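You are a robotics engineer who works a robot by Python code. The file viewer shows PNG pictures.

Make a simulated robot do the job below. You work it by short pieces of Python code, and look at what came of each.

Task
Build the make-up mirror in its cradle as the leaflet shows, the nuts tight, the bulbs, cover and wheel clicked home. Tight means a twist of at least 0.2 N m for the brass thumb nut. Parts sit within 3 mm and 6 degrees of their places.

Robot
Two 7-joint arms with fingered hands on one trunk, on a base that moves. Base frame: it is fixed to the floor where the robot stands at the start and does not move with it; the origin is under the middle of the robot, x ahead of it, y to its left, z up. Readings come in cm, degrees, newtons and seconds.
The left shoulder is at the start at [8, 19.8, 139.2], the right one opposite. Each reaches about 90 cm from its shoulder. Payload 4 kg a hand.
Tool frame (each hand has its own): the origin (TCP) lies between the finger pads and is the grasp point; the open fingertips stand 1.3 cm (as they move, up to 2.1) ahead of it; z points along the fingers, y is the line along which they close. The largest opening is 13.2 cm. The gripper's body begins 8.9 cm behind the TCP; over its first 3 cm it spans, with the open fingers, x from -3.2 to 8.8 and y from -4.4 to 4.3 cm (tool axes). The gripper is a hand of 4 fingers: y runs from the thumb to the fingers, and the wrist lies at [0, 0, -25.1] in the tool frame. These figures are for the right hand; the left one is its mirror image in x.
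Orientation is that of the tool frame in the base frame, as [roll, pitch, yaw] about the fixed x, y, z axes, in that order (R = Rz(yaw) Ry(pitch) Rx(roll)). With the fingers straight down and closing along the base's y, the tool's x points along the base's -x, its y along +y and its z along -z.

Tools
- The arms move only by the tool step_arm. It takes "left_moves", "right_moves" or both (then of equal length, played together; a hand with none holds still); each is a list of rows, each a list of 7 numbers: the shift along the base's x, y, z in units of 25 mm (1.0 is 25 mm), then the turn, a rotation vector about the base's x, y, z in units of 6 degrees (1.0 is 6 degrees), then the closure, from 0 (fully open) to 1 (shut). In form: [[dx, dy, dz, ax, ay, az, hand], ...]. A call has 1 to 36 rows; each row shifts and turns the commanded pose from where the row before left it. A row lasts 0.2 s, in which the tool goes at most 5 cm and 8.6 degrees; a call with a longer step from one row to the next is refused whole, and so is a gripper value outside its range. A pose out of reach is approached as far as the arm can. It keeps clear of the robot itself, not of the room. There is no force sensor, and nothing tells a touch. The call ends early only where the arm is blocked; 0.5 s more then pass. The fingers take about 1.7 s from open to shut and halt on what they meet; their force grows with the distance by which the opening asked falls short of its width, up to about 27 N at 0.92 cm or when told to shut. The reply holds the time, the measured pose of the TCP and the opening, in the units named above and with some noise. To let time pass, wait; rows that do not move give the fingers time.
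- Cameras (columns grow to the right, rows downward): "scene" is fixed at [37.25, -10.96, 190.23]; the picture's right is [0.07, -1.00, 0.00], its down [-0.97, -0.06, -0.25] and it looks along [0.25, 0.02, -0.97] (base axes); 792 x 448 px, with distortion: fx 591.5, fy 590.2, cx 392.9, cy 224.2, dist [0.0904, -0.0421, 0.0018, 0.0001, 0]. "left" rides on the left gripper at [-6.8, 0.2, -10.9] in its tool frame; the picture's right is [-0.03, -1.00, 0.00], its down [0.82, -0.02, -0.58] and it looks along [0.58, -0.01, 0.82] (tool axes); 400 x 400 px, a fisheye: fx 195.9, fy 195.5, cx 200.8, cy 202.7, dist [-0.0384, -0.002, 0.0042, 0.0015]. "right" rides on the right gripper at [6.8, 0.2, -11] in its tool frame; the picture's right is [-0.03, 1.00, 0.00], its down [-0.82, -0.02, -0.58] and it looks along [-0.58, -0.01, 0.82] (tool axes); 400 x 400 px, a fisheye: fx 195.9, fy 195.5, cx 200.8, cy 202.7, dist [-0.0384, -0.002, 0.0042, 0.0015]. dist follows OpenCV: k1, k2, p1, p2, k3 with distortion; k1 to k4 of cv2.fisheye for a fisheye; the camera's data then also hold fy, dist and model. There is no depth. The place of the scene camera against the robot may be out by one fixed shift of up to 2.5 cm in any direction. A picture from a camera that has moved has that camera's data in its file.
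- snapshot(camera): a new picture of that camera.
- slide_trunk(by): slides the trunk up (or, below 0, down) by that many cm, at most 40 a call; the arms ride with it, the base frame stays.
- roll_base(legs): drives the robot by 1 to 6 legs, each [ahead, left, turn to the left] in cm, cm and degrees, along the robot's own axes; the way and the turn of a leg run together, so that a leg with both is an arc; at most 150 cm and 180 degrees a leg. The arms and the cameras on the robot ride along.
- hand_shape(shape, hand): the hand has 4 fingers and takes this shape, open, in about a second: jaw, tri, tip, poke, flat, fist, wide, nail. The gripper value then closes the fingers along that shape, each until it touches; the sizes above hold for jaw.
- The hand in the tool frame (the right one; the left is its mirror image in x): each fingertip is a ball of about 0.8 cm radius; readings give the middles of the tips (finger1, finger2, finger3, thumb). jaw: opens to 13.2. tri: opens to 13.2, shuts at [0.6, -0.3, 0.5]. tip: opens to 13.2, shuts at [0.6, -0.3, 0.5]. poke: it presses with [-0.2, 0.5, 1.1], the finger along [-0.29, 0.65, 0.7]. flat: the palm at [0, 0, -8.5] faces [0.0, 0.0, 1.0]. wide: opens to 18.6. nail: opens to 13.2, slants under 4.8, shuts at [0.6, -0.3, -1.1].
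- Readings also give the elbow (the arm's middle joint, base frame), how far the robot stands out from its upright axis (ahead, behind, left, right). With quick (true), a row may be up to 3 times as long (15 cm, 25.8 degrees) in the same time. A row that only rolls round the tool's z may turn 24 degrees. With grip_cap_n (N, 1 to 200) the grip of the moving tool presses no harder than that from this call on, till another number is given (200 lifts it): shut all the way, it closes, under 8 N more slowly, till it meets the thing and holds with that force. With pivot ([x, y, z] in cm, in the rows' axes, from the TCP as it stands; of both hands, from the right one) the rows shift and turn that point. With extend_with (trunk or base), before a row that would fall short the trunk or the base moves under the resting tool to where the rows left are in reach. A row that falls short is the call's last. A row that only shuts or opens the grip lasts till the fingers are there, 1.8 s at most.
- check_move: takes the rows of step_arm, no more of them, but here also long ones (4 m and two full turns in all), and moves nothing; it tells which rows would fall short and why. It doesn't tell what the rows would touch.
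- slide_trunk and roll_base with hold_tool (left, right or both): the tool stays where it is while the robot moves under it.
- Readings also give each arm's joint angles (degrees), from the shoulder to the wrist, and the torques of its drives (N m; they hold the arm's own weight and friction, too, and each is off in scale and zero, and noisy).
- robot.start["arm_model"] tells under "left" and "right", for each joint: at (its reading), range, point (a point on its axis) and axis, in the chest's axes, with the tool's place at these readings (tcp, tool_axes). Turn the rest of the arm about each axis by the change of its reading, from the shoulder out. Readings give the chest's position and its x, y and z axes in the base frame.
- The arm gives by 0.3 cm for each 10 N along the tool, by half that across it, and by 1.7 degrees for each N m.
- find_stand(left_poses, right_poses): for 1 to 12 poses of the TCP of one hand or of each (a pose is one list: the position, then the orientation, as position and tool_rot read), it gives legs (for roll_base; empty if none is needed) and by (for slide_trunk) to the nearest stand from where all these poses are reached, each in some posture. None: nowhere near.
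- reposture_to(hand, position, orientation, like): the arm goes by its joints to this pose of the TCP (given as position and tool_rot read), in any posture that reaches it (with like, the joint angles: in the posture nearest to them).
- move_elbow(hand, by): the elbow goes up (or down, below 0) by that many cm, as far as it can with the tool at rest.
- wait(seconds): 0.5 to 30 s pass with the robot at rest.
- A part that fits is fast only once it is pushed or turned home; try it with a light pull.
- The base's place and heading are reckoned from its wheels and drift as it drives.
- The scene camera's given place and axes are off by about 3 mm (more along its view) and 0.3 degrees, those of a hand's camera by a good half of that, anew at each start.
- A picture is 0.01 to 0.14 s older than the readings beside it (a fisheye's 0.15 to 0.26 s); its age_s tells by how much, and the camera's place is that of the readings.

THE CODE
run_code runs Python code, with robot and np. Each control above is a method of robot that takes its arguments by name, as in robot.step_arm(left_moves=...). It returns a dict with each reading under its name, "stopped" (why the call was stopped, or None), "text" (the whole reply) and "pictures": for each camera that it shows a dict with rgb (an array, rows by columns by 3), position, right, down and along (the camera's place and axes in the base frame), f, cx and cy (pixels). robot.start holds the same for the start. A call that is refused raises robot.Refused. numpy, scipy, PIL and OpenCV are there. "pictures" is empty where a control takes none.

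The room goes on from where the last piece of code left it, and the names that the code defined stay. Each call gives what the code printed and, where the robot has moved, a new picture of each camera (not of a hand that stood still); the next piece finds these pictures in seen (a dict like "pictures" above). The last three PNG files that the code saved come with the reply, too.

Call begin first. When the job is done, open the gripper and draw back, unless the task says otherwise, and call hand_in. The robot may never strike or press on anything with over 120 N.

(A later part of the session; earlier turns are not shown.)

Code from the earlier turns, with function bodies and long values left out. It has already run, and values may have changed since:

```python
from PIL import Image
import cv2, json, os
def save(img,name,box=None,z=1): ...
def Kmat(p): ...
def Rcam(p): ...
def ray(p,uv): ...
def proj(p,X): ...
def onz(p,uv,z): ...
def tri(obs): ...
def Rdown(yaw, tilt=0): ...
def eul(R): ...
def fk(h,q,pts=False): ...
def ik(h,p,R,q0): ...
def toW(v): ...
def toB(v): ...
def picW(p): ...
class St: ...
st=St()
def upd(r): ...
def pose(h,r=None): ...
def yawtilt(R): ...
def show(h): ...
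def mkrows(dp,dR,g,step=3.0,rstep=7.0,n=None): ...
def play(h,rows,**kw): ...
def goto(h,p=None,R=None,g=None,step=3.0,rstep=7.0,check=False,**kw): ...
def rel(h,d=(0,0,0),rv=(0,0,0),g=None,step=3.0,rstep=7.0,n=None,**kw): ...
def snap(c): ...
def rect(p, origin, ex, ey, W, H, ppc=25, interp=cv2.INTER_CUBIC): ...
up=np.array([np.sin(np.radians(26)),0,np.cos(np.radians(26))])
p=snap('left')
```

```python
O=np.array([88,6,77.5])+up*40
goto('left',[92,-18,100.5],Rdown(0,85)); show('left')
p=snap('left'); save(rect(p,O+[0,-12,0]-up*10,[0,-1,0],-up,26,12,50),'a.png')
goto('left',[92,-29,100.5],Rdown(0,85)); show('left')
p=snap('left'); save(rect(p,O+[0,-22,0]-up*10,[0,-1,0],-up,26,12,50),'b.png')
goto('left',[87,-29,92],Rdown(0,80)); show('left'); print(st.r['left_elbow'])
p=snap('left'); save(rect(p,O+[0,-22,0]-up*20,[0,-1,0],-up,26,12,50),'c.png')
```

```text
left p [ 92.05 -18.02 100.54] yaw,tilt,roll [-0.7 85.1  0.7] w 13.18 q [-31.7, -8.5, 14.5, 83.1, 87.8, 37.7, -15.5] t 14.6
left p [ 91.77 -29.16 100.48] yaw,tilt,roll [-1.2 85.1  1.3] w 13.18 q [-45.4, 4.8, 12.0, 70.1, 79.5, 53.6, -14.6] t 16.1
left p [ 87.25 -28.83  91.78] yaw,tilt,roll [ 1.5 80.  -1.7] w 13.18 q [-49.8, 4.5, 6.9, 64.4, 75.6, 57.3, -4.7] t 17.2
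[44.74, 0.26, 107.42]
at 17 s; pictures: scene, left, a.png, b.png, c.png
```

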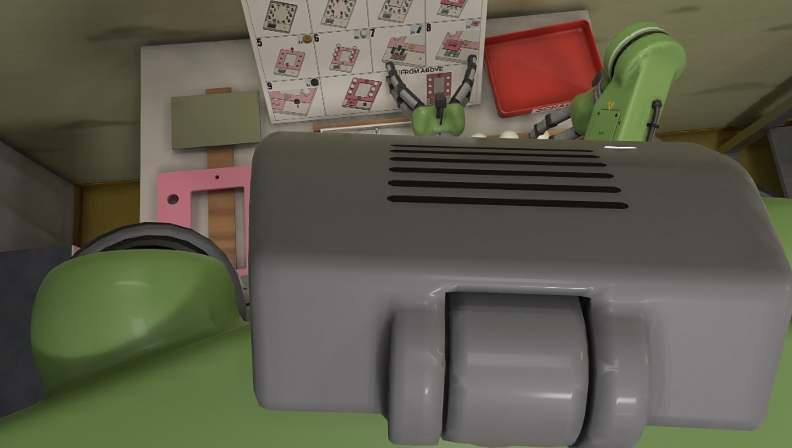

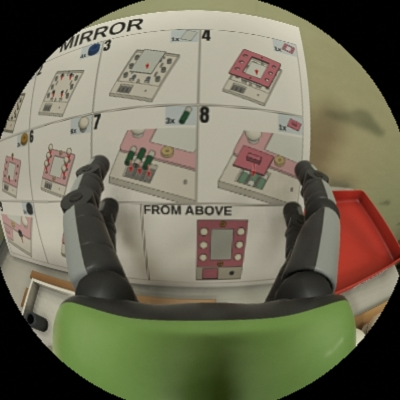

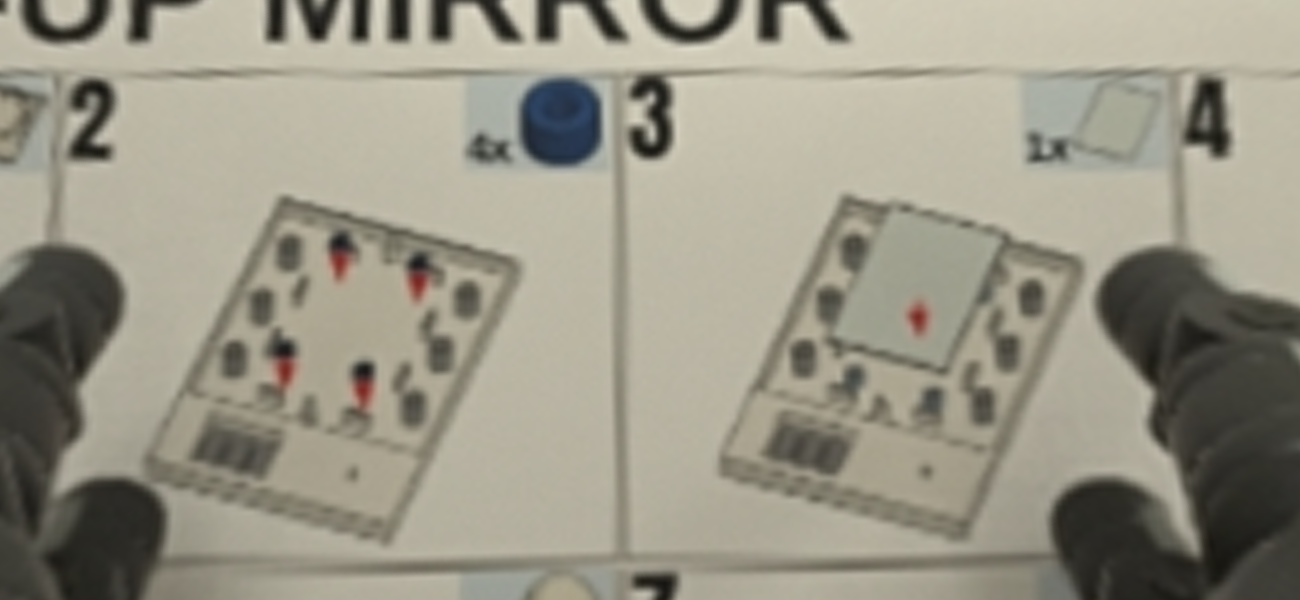

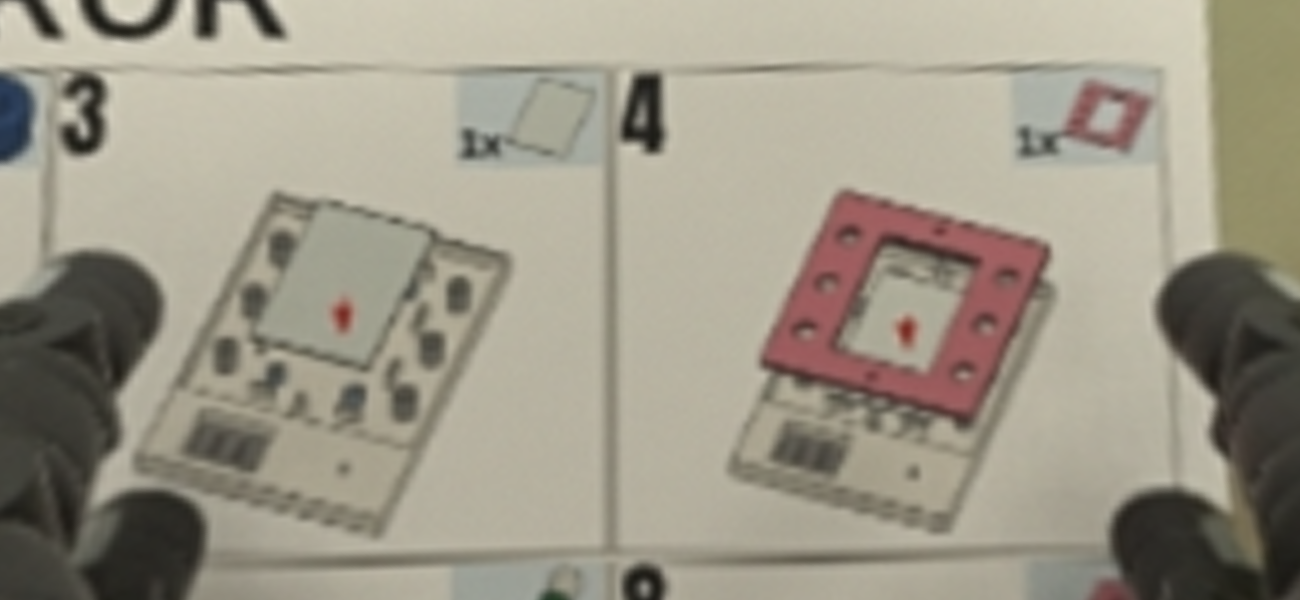

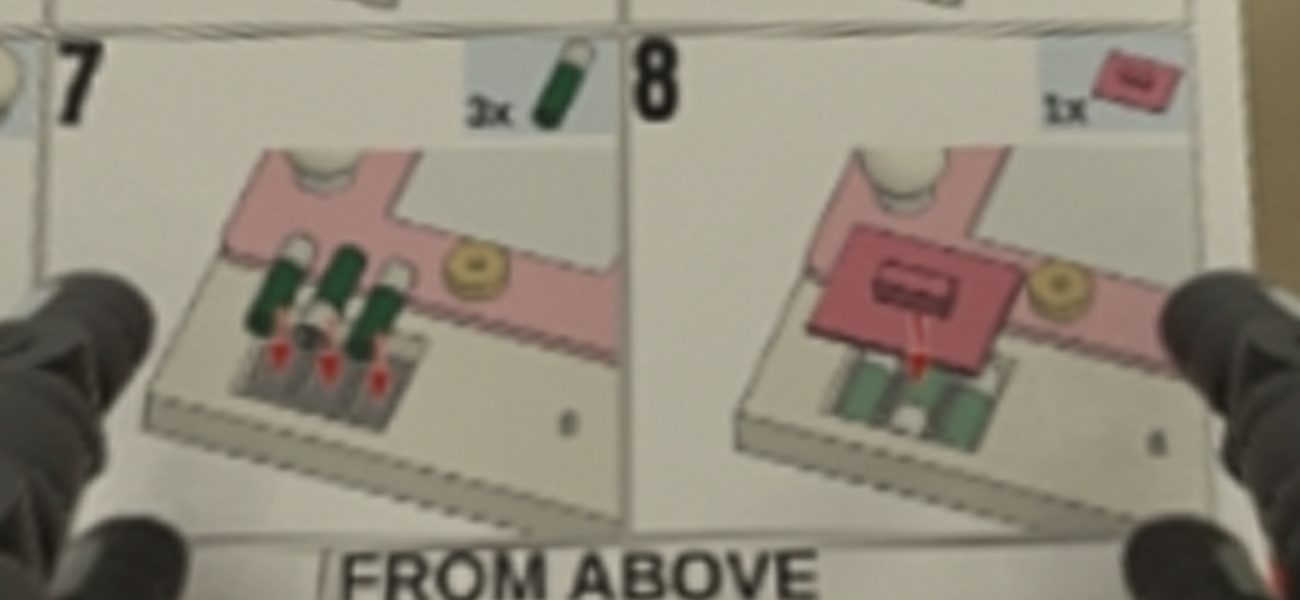

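```python
LIB={'left':[],'right':[]}
def shot(h,tag=None):
    robot.wait(seconds=0.5) if False else None
    p=snap(h); p['tool']=pose(h); p['tag']=tag; p['hand']=h; LIB[h].append(p); return p
def view(p,name,box=None,z=2.5,flip=None):
    im=p['rgb']
    save(im,name,box,z)
goto('left',[80,-18,98],Rdown(0,80))
goto('left',[68,-18,92],Rdown(0,50)); show('left'); print(st.r['left_elbow'])
p=shot('left'); view(p,'a.png',(60,40,340,300),4)
goto('left',[66,0,96],Rdown(0,50))
goto('left',[66,14,90],Rdown(0,50)); show('left')
p=shot('left'); view(p,'b.png',(60,40,340,300),4)
```

```text
left p [ 68.14 -17.94  92.63] yaw,tilt,roll [-0.2 50.2  0.1] w 13.18 q [-60.2, -38.8, 27.3, 107.5, 110.3, 85.7, -49.2] t 20.3
[31.55, 14.02, 109.0]
left p [66.09 -0.34 96.04] yaw,tilt,roll [ 0.5 49.9 -0. ] w 13.18 q [-0.7, -59.9, 19.4, 133.0, 165.0, 49.7, -100.5] t 22.9
at 23 s; pictures: scene, left, a.png, b.png
```

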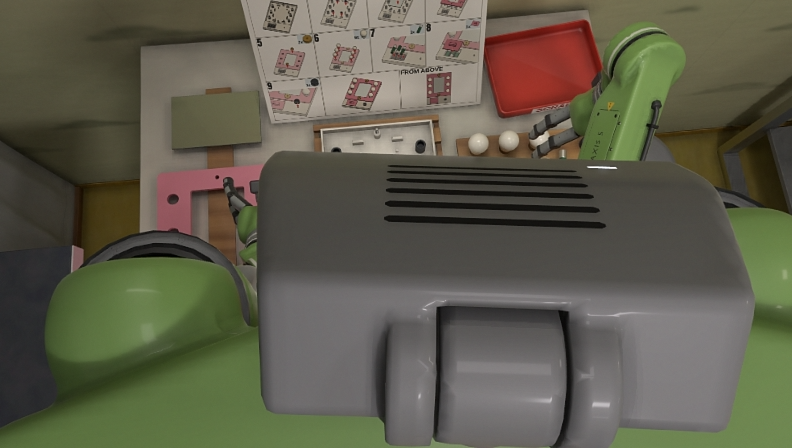

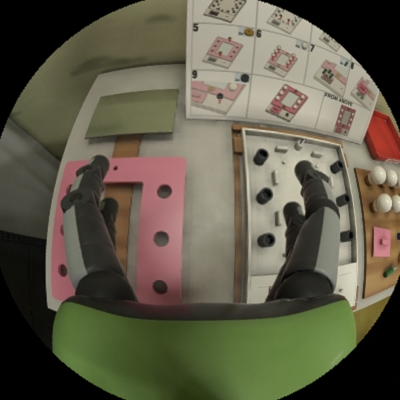

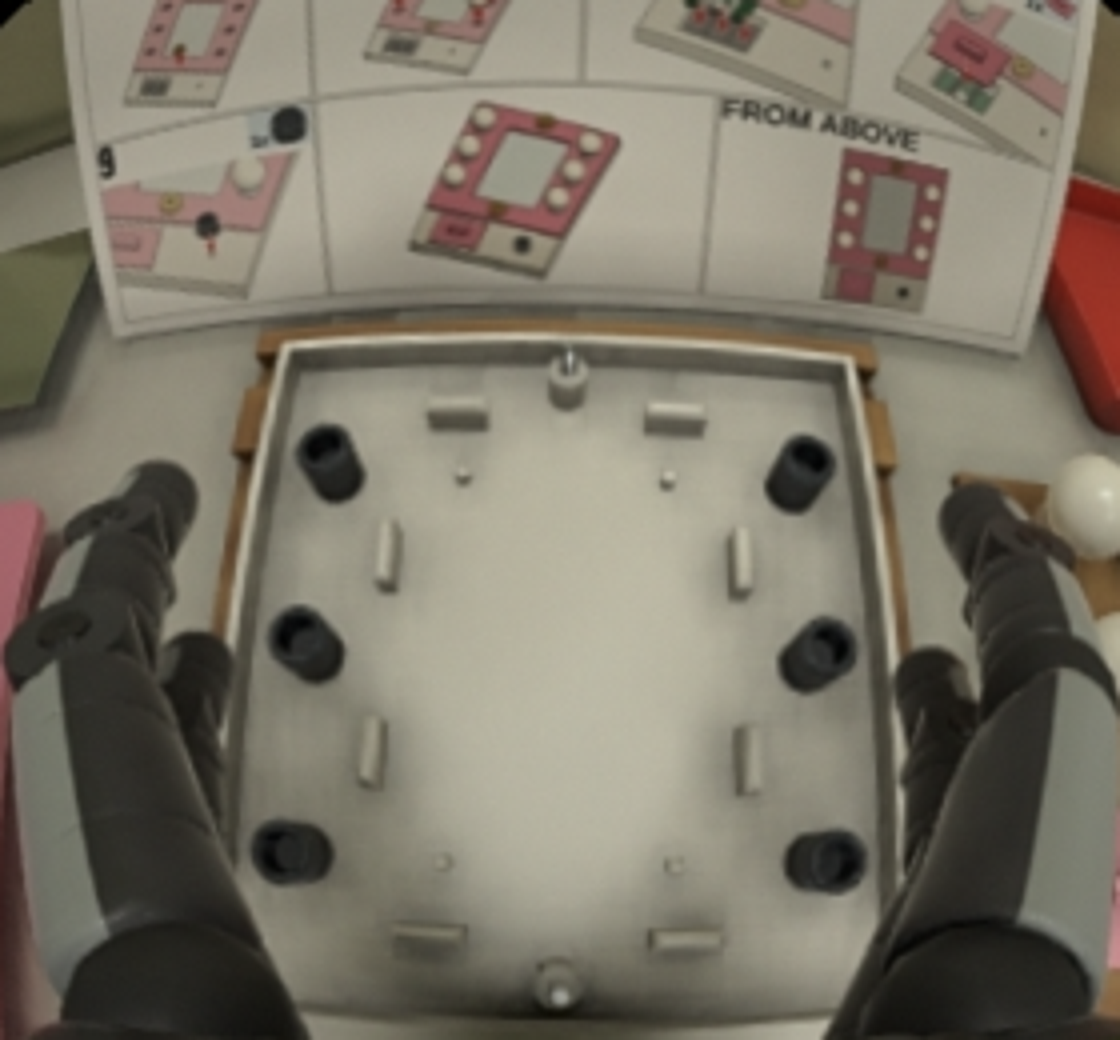

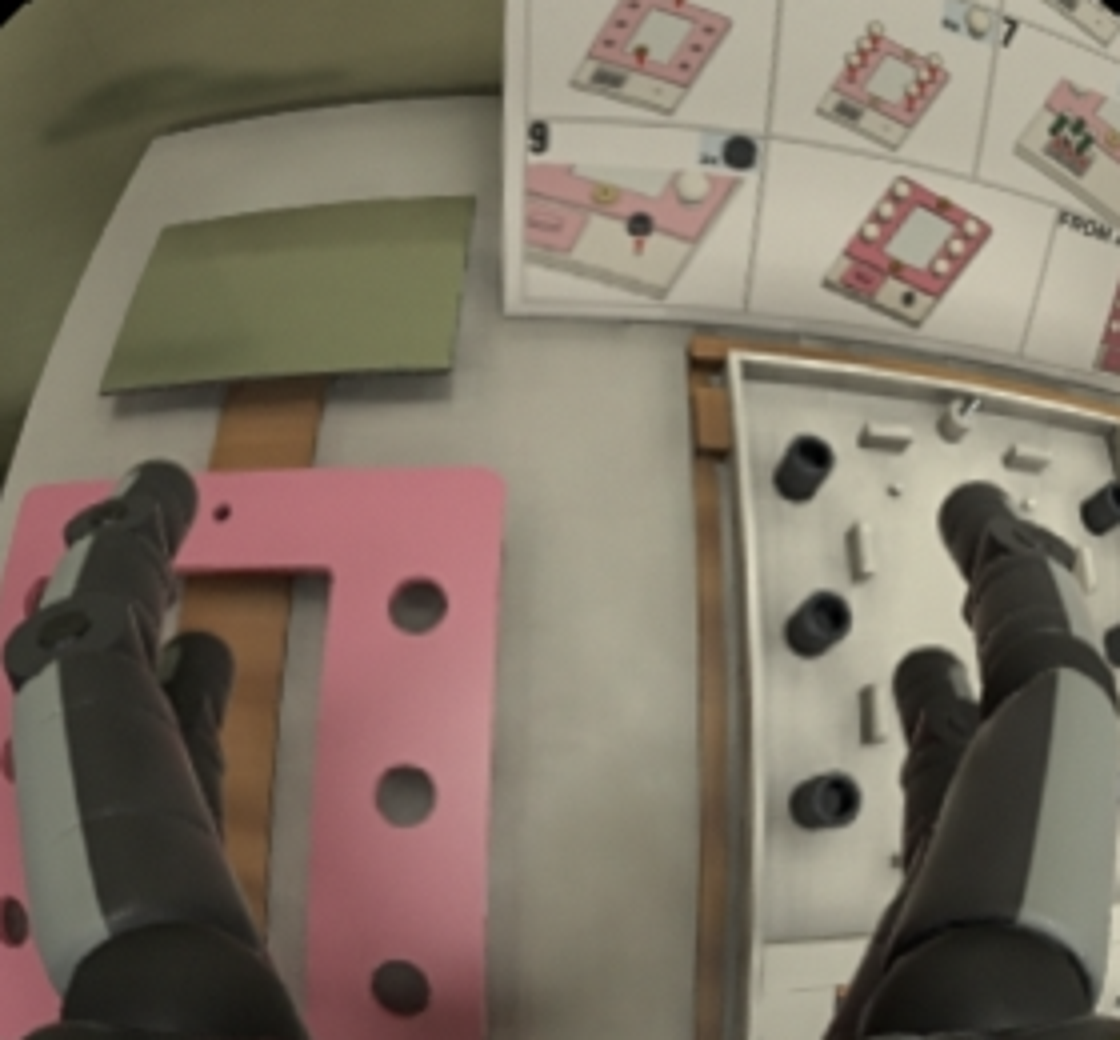

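```python
print(st.r['text'][-400:])
def upd(r):
    if 'right_position' in r: st.r=r
    if r.get('stopped'): print('STOPPED:',r['stopped'])
    for l in r.get('text','').split('\n'):
        if 'short' in l or 'reach' in l: print('NOTE:',l)
    return r
goto('left',[74,0,94],Rdown(0,20)); show('left')
goto('left',[76,14,92],Rdown(0,20)); show('left')
p=shot('left'); view(p,'a.png',(0,0,400,320),3)
```

```text
ques: [-0.73, 7.21, 10.4, 6.72, 0.13, -0.05, 0.0]
right_elbow: [47.64, -34.16, 113.16]
left joints allow a turn about the tool's z of: [70.0, -270.0]
trunk travel left (down, up): [-78.9, 5.1]
robot x, y, heading: [33.3, -14.87, 8.6]
stands out: [44.1, 27.5, 28.3, 39.6]
chest position: [33.4, -14.99, 138.04]
chest axes: [[0.9891, 0.1474, -0.0003], [-0.1474, 0.9891, 0.0002], [0.0003, -0.0002, 1.0]]
left p [74.13  0.13 93.77] yaw,tilt,roll [-0.1 19.5  0.2] w 13.18 q [1.3, -33.0, 44.0, 104.2, 140.6, 117.5, -130.2] t 24.4
left p [76.02 14.11 92.11] yaw,tilt,roll [ 0. 20.  0.] w 13.18 q [27.2, -24.4, 43.7, 91.5, 151.6, 113.4, -152.1] t 26.4
at 26 s; pictures: scene, left, a.png
```

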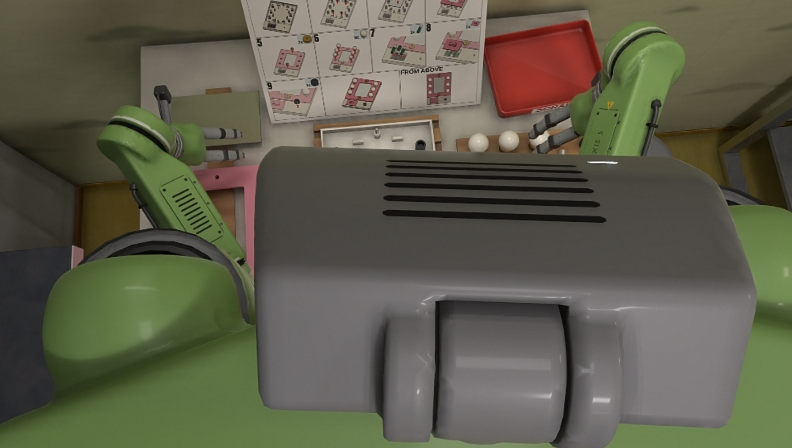

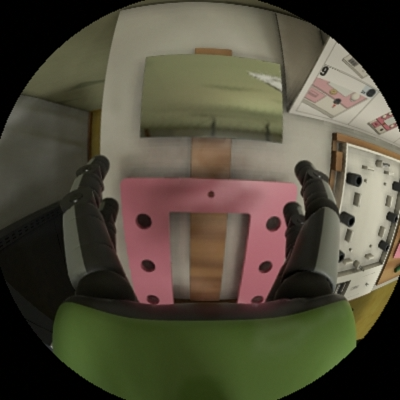

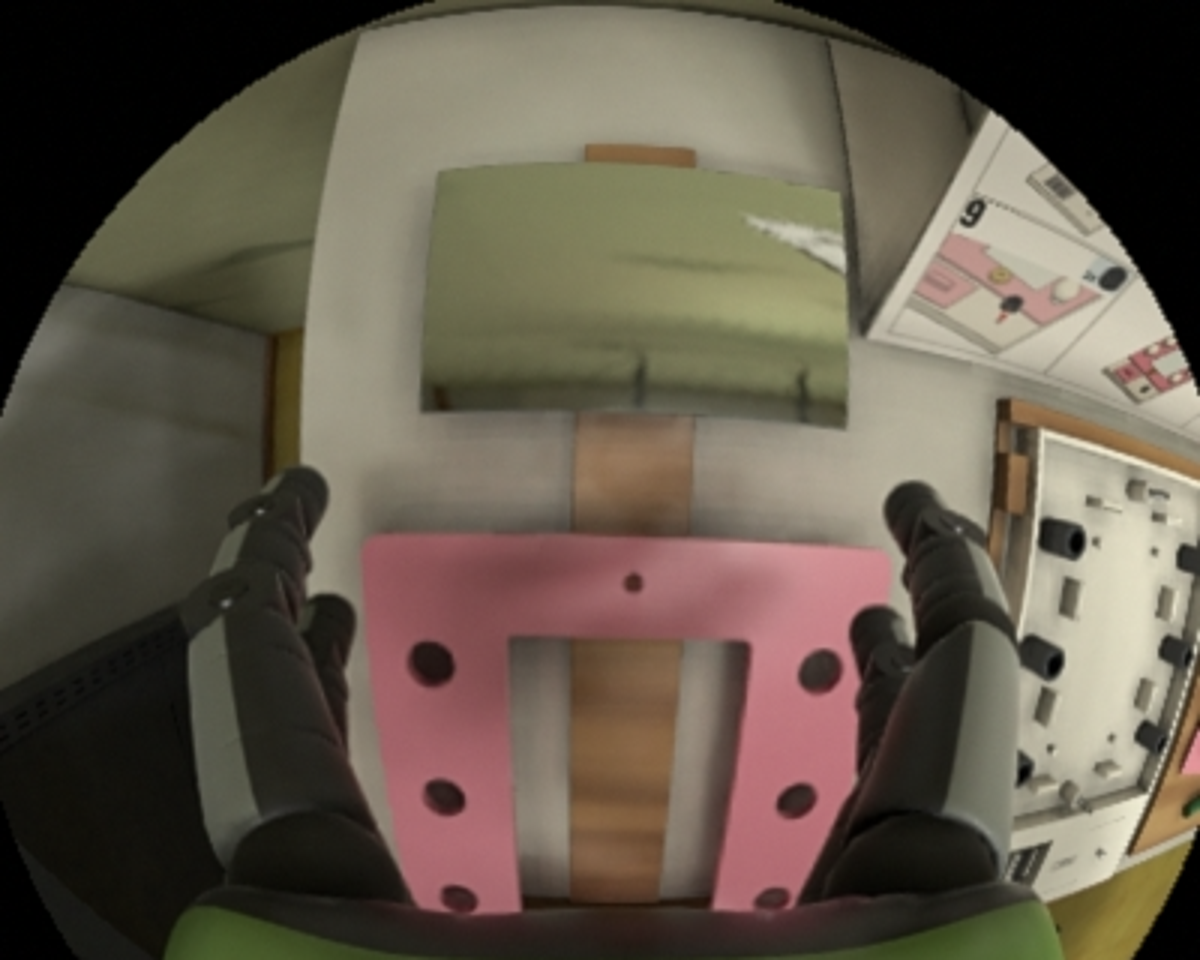

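```python
def top(p,c,z,half=(10,10),ppc=25,grid=None):
    # top-down view centred at c=(u,v); up=+u, left=+v
    im=rect(p,[c[0]+half[0],c[1]+half[1],z],[0,-1,0],[-1,0,0],2*half[1],2*half[0],ppc).copy()
    if grid:
        for a in np.arange(np.ceil((c[0]-half[0])/grid)*grid,c[0]+half[0],grid):
            y=int(round((c[0]+half[0]-a)*ppc-.5)); cv2.line(im,(0,y),(12,y),(255,255,0),1); cv2.putText(im,'%g'%round(a,2),(14,y+4),0,0.4,(255,255,0),1)
            for b in np.arange(np.ceil((c[1]-half[1])/grid)*grid,c[1]+half[1],grid):
                x=int(round((c[1]+half[1]-b)*ppc-.5)); cv2.circle(im,(x,y),1,(255,0,0),-1)
        for b in np.arange(np.ceil((c[1]-half[1])/grid)*grid,c[1]+half[1],grid):
            x=int(round((c[1]+half[1]-b)*ppc-.5)); cv2.putText(im,'%g'%round(b,2),(x-12,12),0,0.4,(255,255,0),1)
    return im
ims=[]
for yaw,pp in((0,(68,-52,91)),(-70,(66,-52,91)),(-140,(66,-52,91)),(0,(64,-50,91)),(70,(66,-50,91)),(130,(66,-50,91))):
    if yaw==0 and ims: goto('right',pp,Rdown(-70))
    goto('right',pp,Rdown(yaw),rstep=8); show('right'); p=shot('right','board'); ims.append(top(p,(69,-50),78.3,(17,17),13,5))
save(np.vstack([np.hstack(ims[:3]),np.hstack(ims[3:])]),'a.png')
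```

```text
right p [ 68.07 -51.72  91.15] yaw,tilt,roll [ 0.1 -0.2  0.1] w 13.19 q [21.5, -32.3, 58.9, 80.2, 128.8, 136.3, 16.8] t 27.4
right p [ 65.91 -52.15  90.89] yaw,tilt,roll [-70.4  -0.   -0.2] w 13.19 q [23.7, -29.0, 46.1, 93.1, 124.0, 142.6, 80.3] t 29.6
right p [ 66.21 -51.92  90.95] yaw,tilt,roll [-139.7    0.2    0. ] w 13.19 q [23.2, -21.0, 32.6, 102.1, 117.6, 150.5, 143.6] t 31.8
right p [ 64.17 -50.05  91.04] yaw,tilt,roll [ 0.1 -0.3 -0.1] w 13.19 q [21.1, -38.5, 53.7, 92.1, 128.0, 137.2, 16.3] t 36.7
right p [ 65.77 -49.91  91.07] yaw,tilt,roll [70.3 -0.   0.2] w 13.19 q [19.7, -41.0, 63.6, 81.6, 131.9, 131.7, -48.6] t 38.9
STOPPED: stopped in row 7 (right hand): the arm was blocked (arm near the robot's body); the commanded pose is now the measured one
right p [ 66.06 -50.03  91.  ] yaw,tilt,roll [105.9   0.2   0.2] w 13.19 q [19.8, -42.7, 67.7, 78.3, 132.8, 130.4, -83.6] t 40.6
at 41 s; pictures: scene, right, a.png
```

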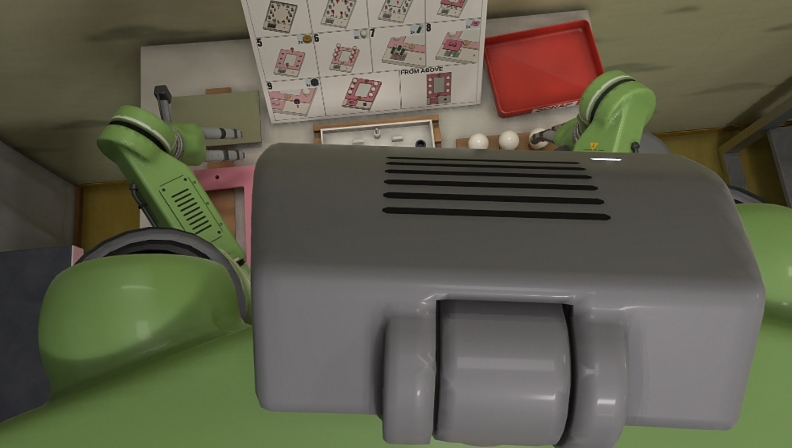

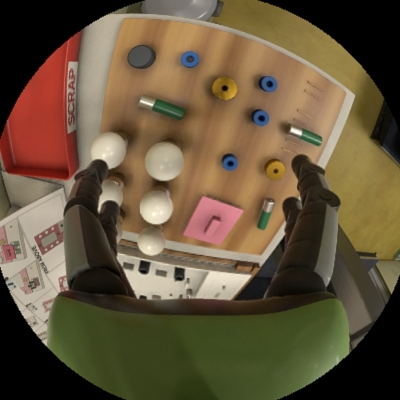

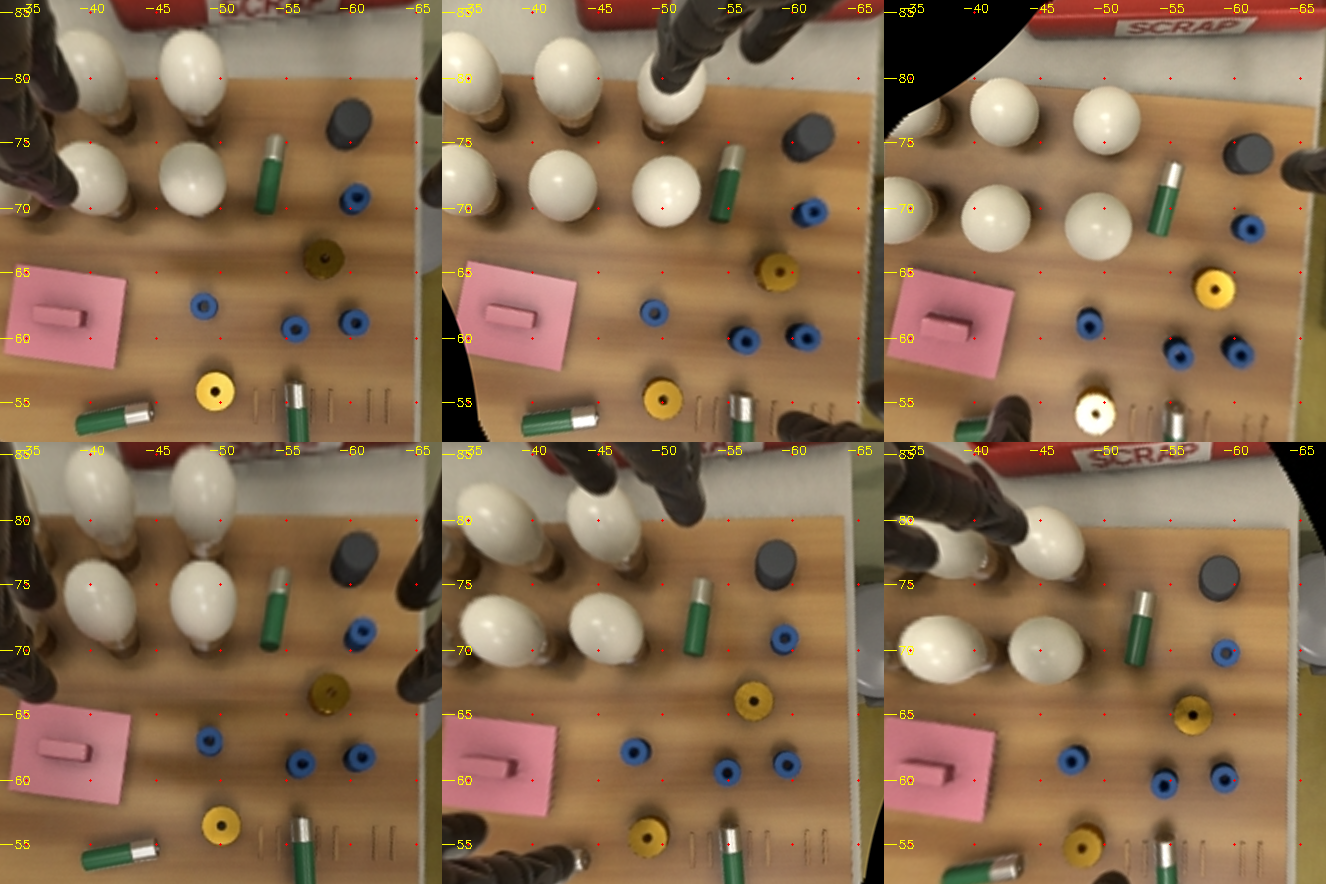

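```python
goto('right',[68,-50,91],Rdown(70)); show('right'); print(st.r['right_elbow'])
r=upd(robot.move_elbow(hand='right',by=-3)); show('right'); print(st.r['right_elbow'])
for i in range(4):
    upd(robot.wait(seconds=0.5)); show('right'); p=snap('right'); print('  ',p['position'],p['along'].round(4).tolist(),p['age_s'])
    P,R=pose('right'); print('   cam in tool',R.inv().apply(p['position']-P), R.inv().apply(p['along']).round(4).tolist())
```

```text
right p [ 68.08 -49.91  90.89] yaw,tilt,roll [70.   0.3 -0.2] w 13.19 q [18.7, -35.6, 60.9, 80.3, 130.9, 133.4, -48.5] t 42.8
[44.83, -33.55, 111.58]
right p [ 68.05 -49.94  91.03] yaw,tilt,roll [70.1  0.3 -0.3] w 13.19 q [18.7, -31.2, 54.0, 87.3, 125.0, 141.7, -54.5] t 43.9
[45.76, -33.62, 109.15]
right p [ 68.03 -49.92  90.8 ] yaw,tilt,roll [70.1  0.3 -0.2] w 13.19 q [18.7, -31.2, 53.9, 87.3, 125.0, 141.6, -54.4] t 44.4
   [ 65.37 -56.31 101.89] [0.2131, 0.5401, -0.8142] 0.219
   cam in tool [  6.86   0.29 -11.13] [-0.5761, -0.0137, 0.8173]
right p [ 68.02 -49.92  90.8 ] yaw,tilt,roll [70.1  0.3 -0.2] w 13.19 q [18.7, -31.2, 53.9, 87.3, 125.0, 141.6, -54.3] t 44.9
   [ 65.36 -56.31 101.89] [0.2131, 0.5401, -0.8142] 0.227
   cam in tool [  6.86   0.29 -11.13] [-0.5761, -0.0137, 0.8173]
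right p [ 68.02 -49.92  90.8 ] yaw,tilt,roll [70.1  0.3 -0.2] w 13.19 q [18.7, -31.2, 53.9, 87.3, 125.0, 141.6, -54.3] t 45.4
   [ 65.36 -56.31 101.89] [0.2132, 0.5401, -0.8142] 0.235
   cam in tool [  6.86   0.29 -11.13] [-0.5761, -0.0138, 0.8173]
right p [ 68.02 -49.92  90.8 ] yaw,tilt,roll [70.1  0.3 -0.2] w 13.19 q [18.7, -31.2, 53.9, 87.3, 125.0, 141.6, -54.3] t 45.9
   [ 65.36 -56.31 101.89] [0.2131, 0.5401, -0.8142] 0.243
   cam in tool [  6.86   0.29 -11.13] [-0.5761, -0.0137, 0.8173]
at 46 s; pictures: scene, right
```

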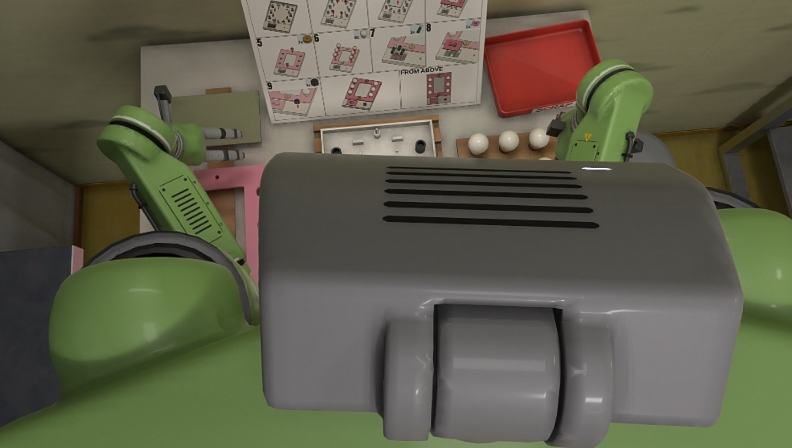

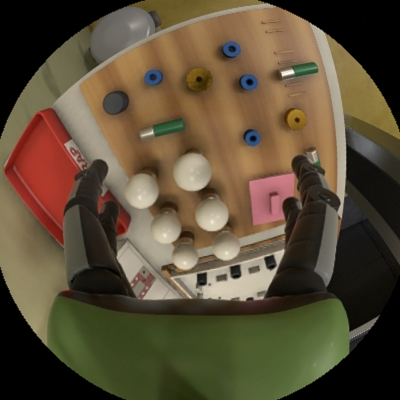

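```python
def shot(h,tag=None,w=0.5):
    upd(robot.wait(seconds=w))
    p=snap(h); p['tool']=pose(h); p['tag']=tag; p['hand']=h; p['w']=st.r[h+'_grip_width']; LIB[h].append(p); return p
LIB['right']=[]
ims=[]
for yaw,pp in((70,(67,-52,90)),(0,(69,-56,89)),(0,(64,-55,86)),(-60,(63,-57,86)),(-120,(60,-57,86)),(-60,(66,-52,92)),(0,(67,-46,92))):
    goto('right',pp,Rdown(yaw),rstep=8); p=shot('right','board'); show('right'); ims.append(top(p,(66,-52),79.5,(15,15),11,5))
ims.append(ims[0]*0)
save(np.vstack([np.hstack(ims[:4]),np.hstack(ims[4:])]),'a.png')
```

```text
right p [ 67.01 -52.05  90.17] yaw,tilt,roll [70.1 -0.4  0.1] w 13.19 q [22.4, -31.4, 52.9, 86.1, 127.1, 137.9, -55.6] t 47.1
right p [ 69.05 -56.07  88.87] yaw,tilt,roll [-0.1 -0.1  0.1] w 13.19 q [27.6, -17.3, 38.4, 86.6, 127.8, 137.7, 9.6] t 49.8
right p [ 63.63 -54.79  86.37] yaw,tilt,roll [0.6 0.6 0.9] w 13.2 q [31.2, -25.8, 34.8, 95.0, 133.4, 130.9, 10.2] t 51.3
right p [ 63.26 -57.34  85.74] yaw,tilt,roll [-60.6  -0.5  -1.1] w 13.16 q [34.1, -19.5, 27.4, 96.7, 129.8, 133.7, 66.4] t 54.1
right p [ 59.99 -56.71  85.8 ] yaw,tilt,roll [-120.2   -0.2    0.1] w 13.16 q [37.9, -21.7, 20.3, 107.1, 130.6, 133.8, 122.1] t 56.7
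right p [ 65.97 -52.14  92.33] yaw,tilt,roll [-60.2   0.2  -0.3] w 13.16 q [23.3, -25.7, 41.8, 97.9, 117.0, 150.9, 63.6] t 59.2
right p [ 67.19 -45.93  91.95] yaw,tilt,roll [0.4 0.2 0.2] w 13.16 q [11.8, -32.0, 48.9, 94.3, 122.9, 144.5, 20.0] t 61.7
at 62 s; pictures: scene, right, a.png
```

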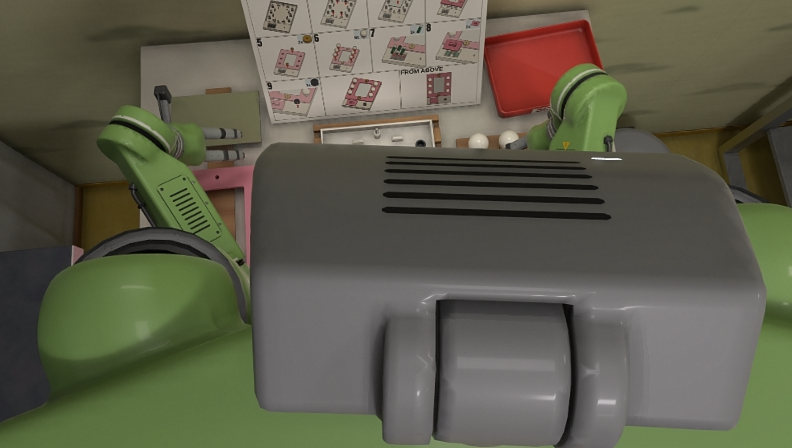

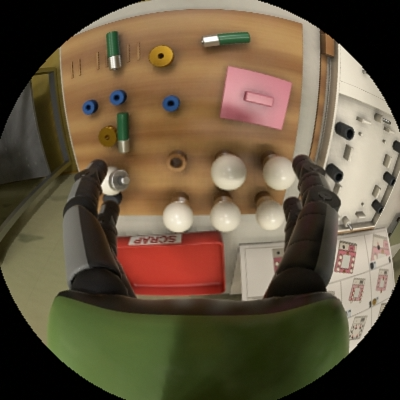

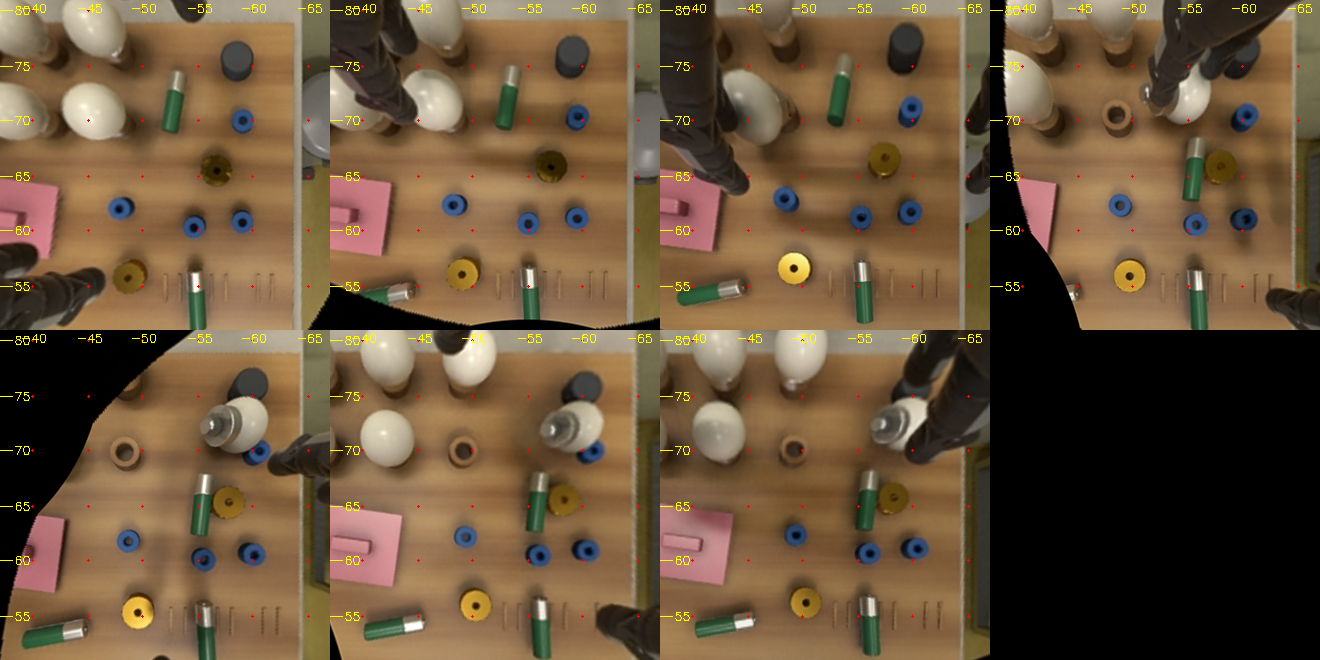

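```python
L=LIB['right']
def tile(ps,box=None,z=1.6,cols=3):
    ims=[np.array(Image.fromarray(p['rgb']).crop(box or (0,0,400,300)).resize((int(((box[2]-box[0]) if box else 400)*z),int(((box[3]-box[1]) if box else 300)*z)),Image.BICUBIC)) for p in ps]
    while len(ims)%cols: ims.append(ims[0]*0)
    return np.vstack([np.hstack(ims[i:i+cols]) for i in range(0,len(ims),cols)])
save(tile([L[0],L[1],L[5],L[6]],z=2,cols=2),'a.png')
save(L[4]['rgb'],'b.png',(20,0,220,150),6)
```

```text
at 62 s; pictures: a.png, b.png
```

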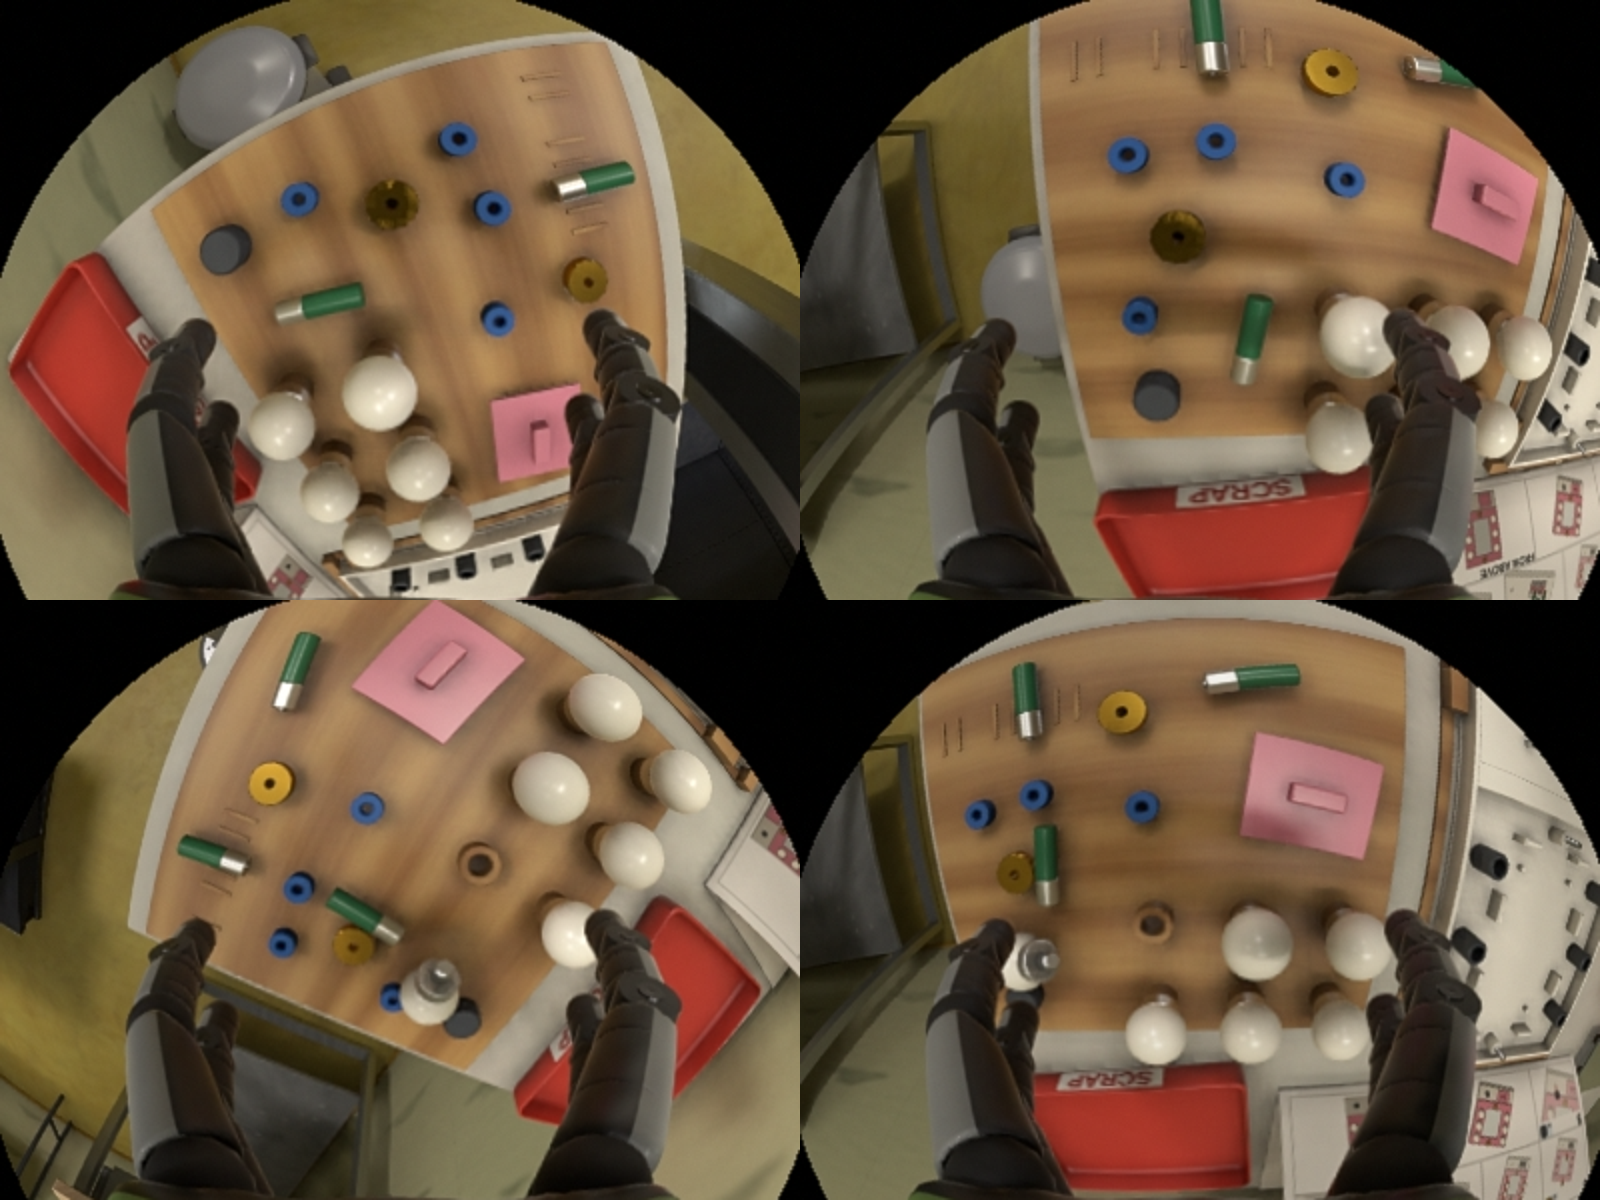

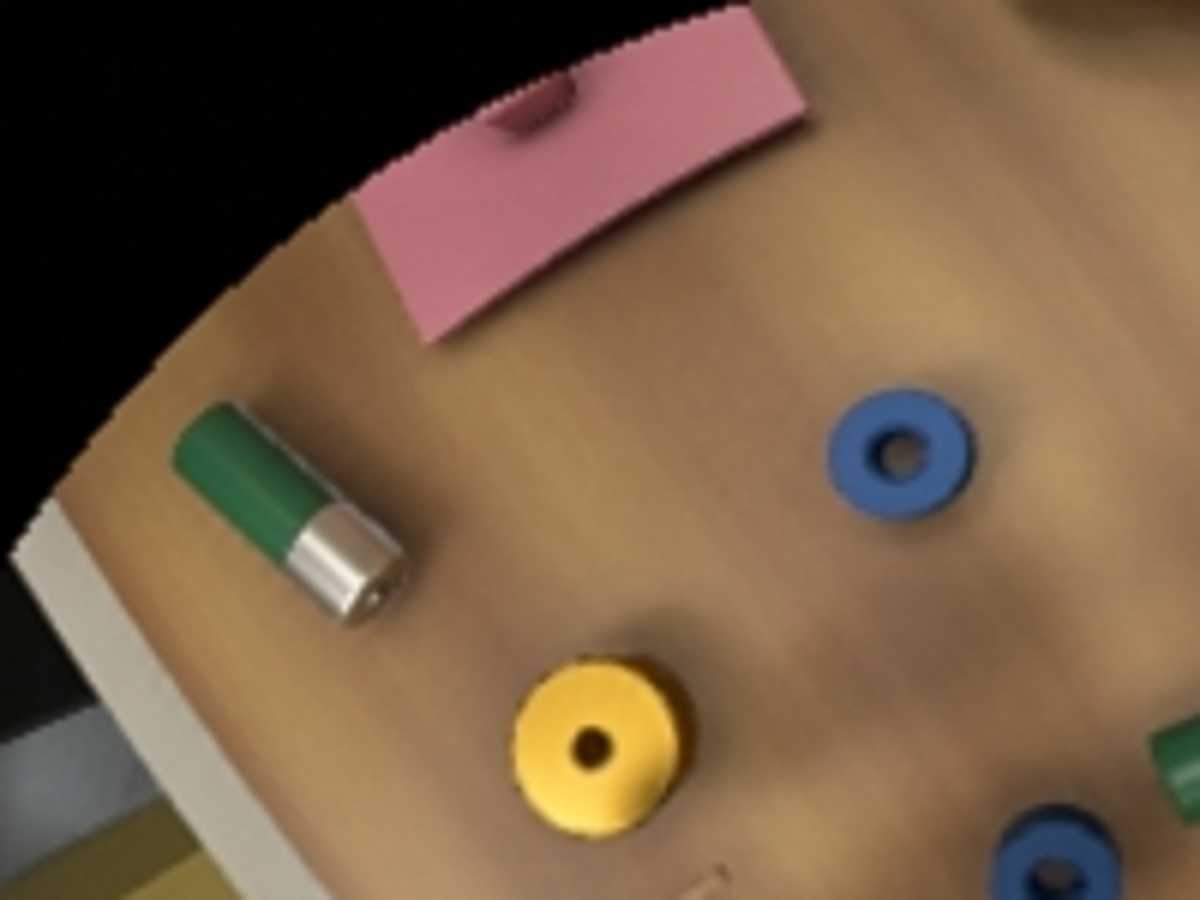

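```python
def T4(*a):
    off=[(0,0),(800,0),(0,600),(800,600)]; idx=[0,1,5,6]; obs=[]
    for k,uv in enumerate(a):
        if uv is not None: obs.append((L[idx[k]],((uv[0]-off[k][0])/2-.25,(uv[1]-off[k][1])/2-.25)))
    return tri(obs)
print('sp mid',T4((499,320),(1347,179),(367,807),(1142,806)))
print('sp r',T4((493,208),(1216,140),(298,888),(1036,793)))
print('sp rr',T4((458,138),(1128,154),(281,943),(979,814)))
print('nut1',T4((588,283),(1332,72),(270,784),(1122,712)))
print('bulb 2',T4((417,469),None,(551,788),(1257,944)))
print('bulb 1',T4((446,524),(1526,348),(606,706),(1357,945)))
print('bulb far3',T4((282,426),(1338,437),(572,934),(1155,1033)))
print('fallen head',T4(None,None,(430,997),(1028,962)))
print('fallen tip',T4(None,None,(441,970),(1046,961)))
print('holder',T4(None,None,(480,863),(1154,921)))
print('wheel',T4((224,250),(1157,397),None,None))
print('board corner',T4((152,208),(1097,439),(470,1070),None))
print('scratch',T4((520,76),(1074,40),None,(944,722)))
```

```text
sp mid (array([ 62.21, -48.99,  81.65]), [0.2, 0.9, 0.2, 1.0])
sp r (array([ 60.68, -55.06,  81.53]), [0.7, 1.1, 0.6, 1.3])
sp rr (array([ 61.1 , -59.04,  81.52]), [0.4, 1.2, 0.7, 0.8])
nut1 (array([ 56.75, -49.8 ,  82.05]), [0.6, 1.2, 0.5, 0.8])
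bulb 2 (array([ 69.22, -43.12,  84.72]), [0.7, 0.8, 1.5])
bulb 1 (array([ 69.18, -37.48,  84.87]), [0.2, 0.9, 1.4, 2.3])
bulb far3 (array([ 74.95, -48.9 ,  84.87]), [0.9, 1.0, 0.4, 1.4])
fallen head (array([ 71.35, -57.8 ,  81.7 ]), [2.1, 2.0])
fallen tip (array([ 70.29, -55.18,  83.54]), [0.4, 0.4])
holder (array([ 70.1 , -49.15,  78.9 ]), [0.2, 0.2])
wheel (array([ 74.03, -58.52,  82.26]), [0.3, 0.3])
board corner (array([ 78.34, -63.35,  80.53]), [2.4, 1.3, 1.1])
scratch (array([ 54.52, -62.  ,  79.57]), [12.7, 6.0, 4.8])
at 62 s; pictures: none, as the robot has not moved
```

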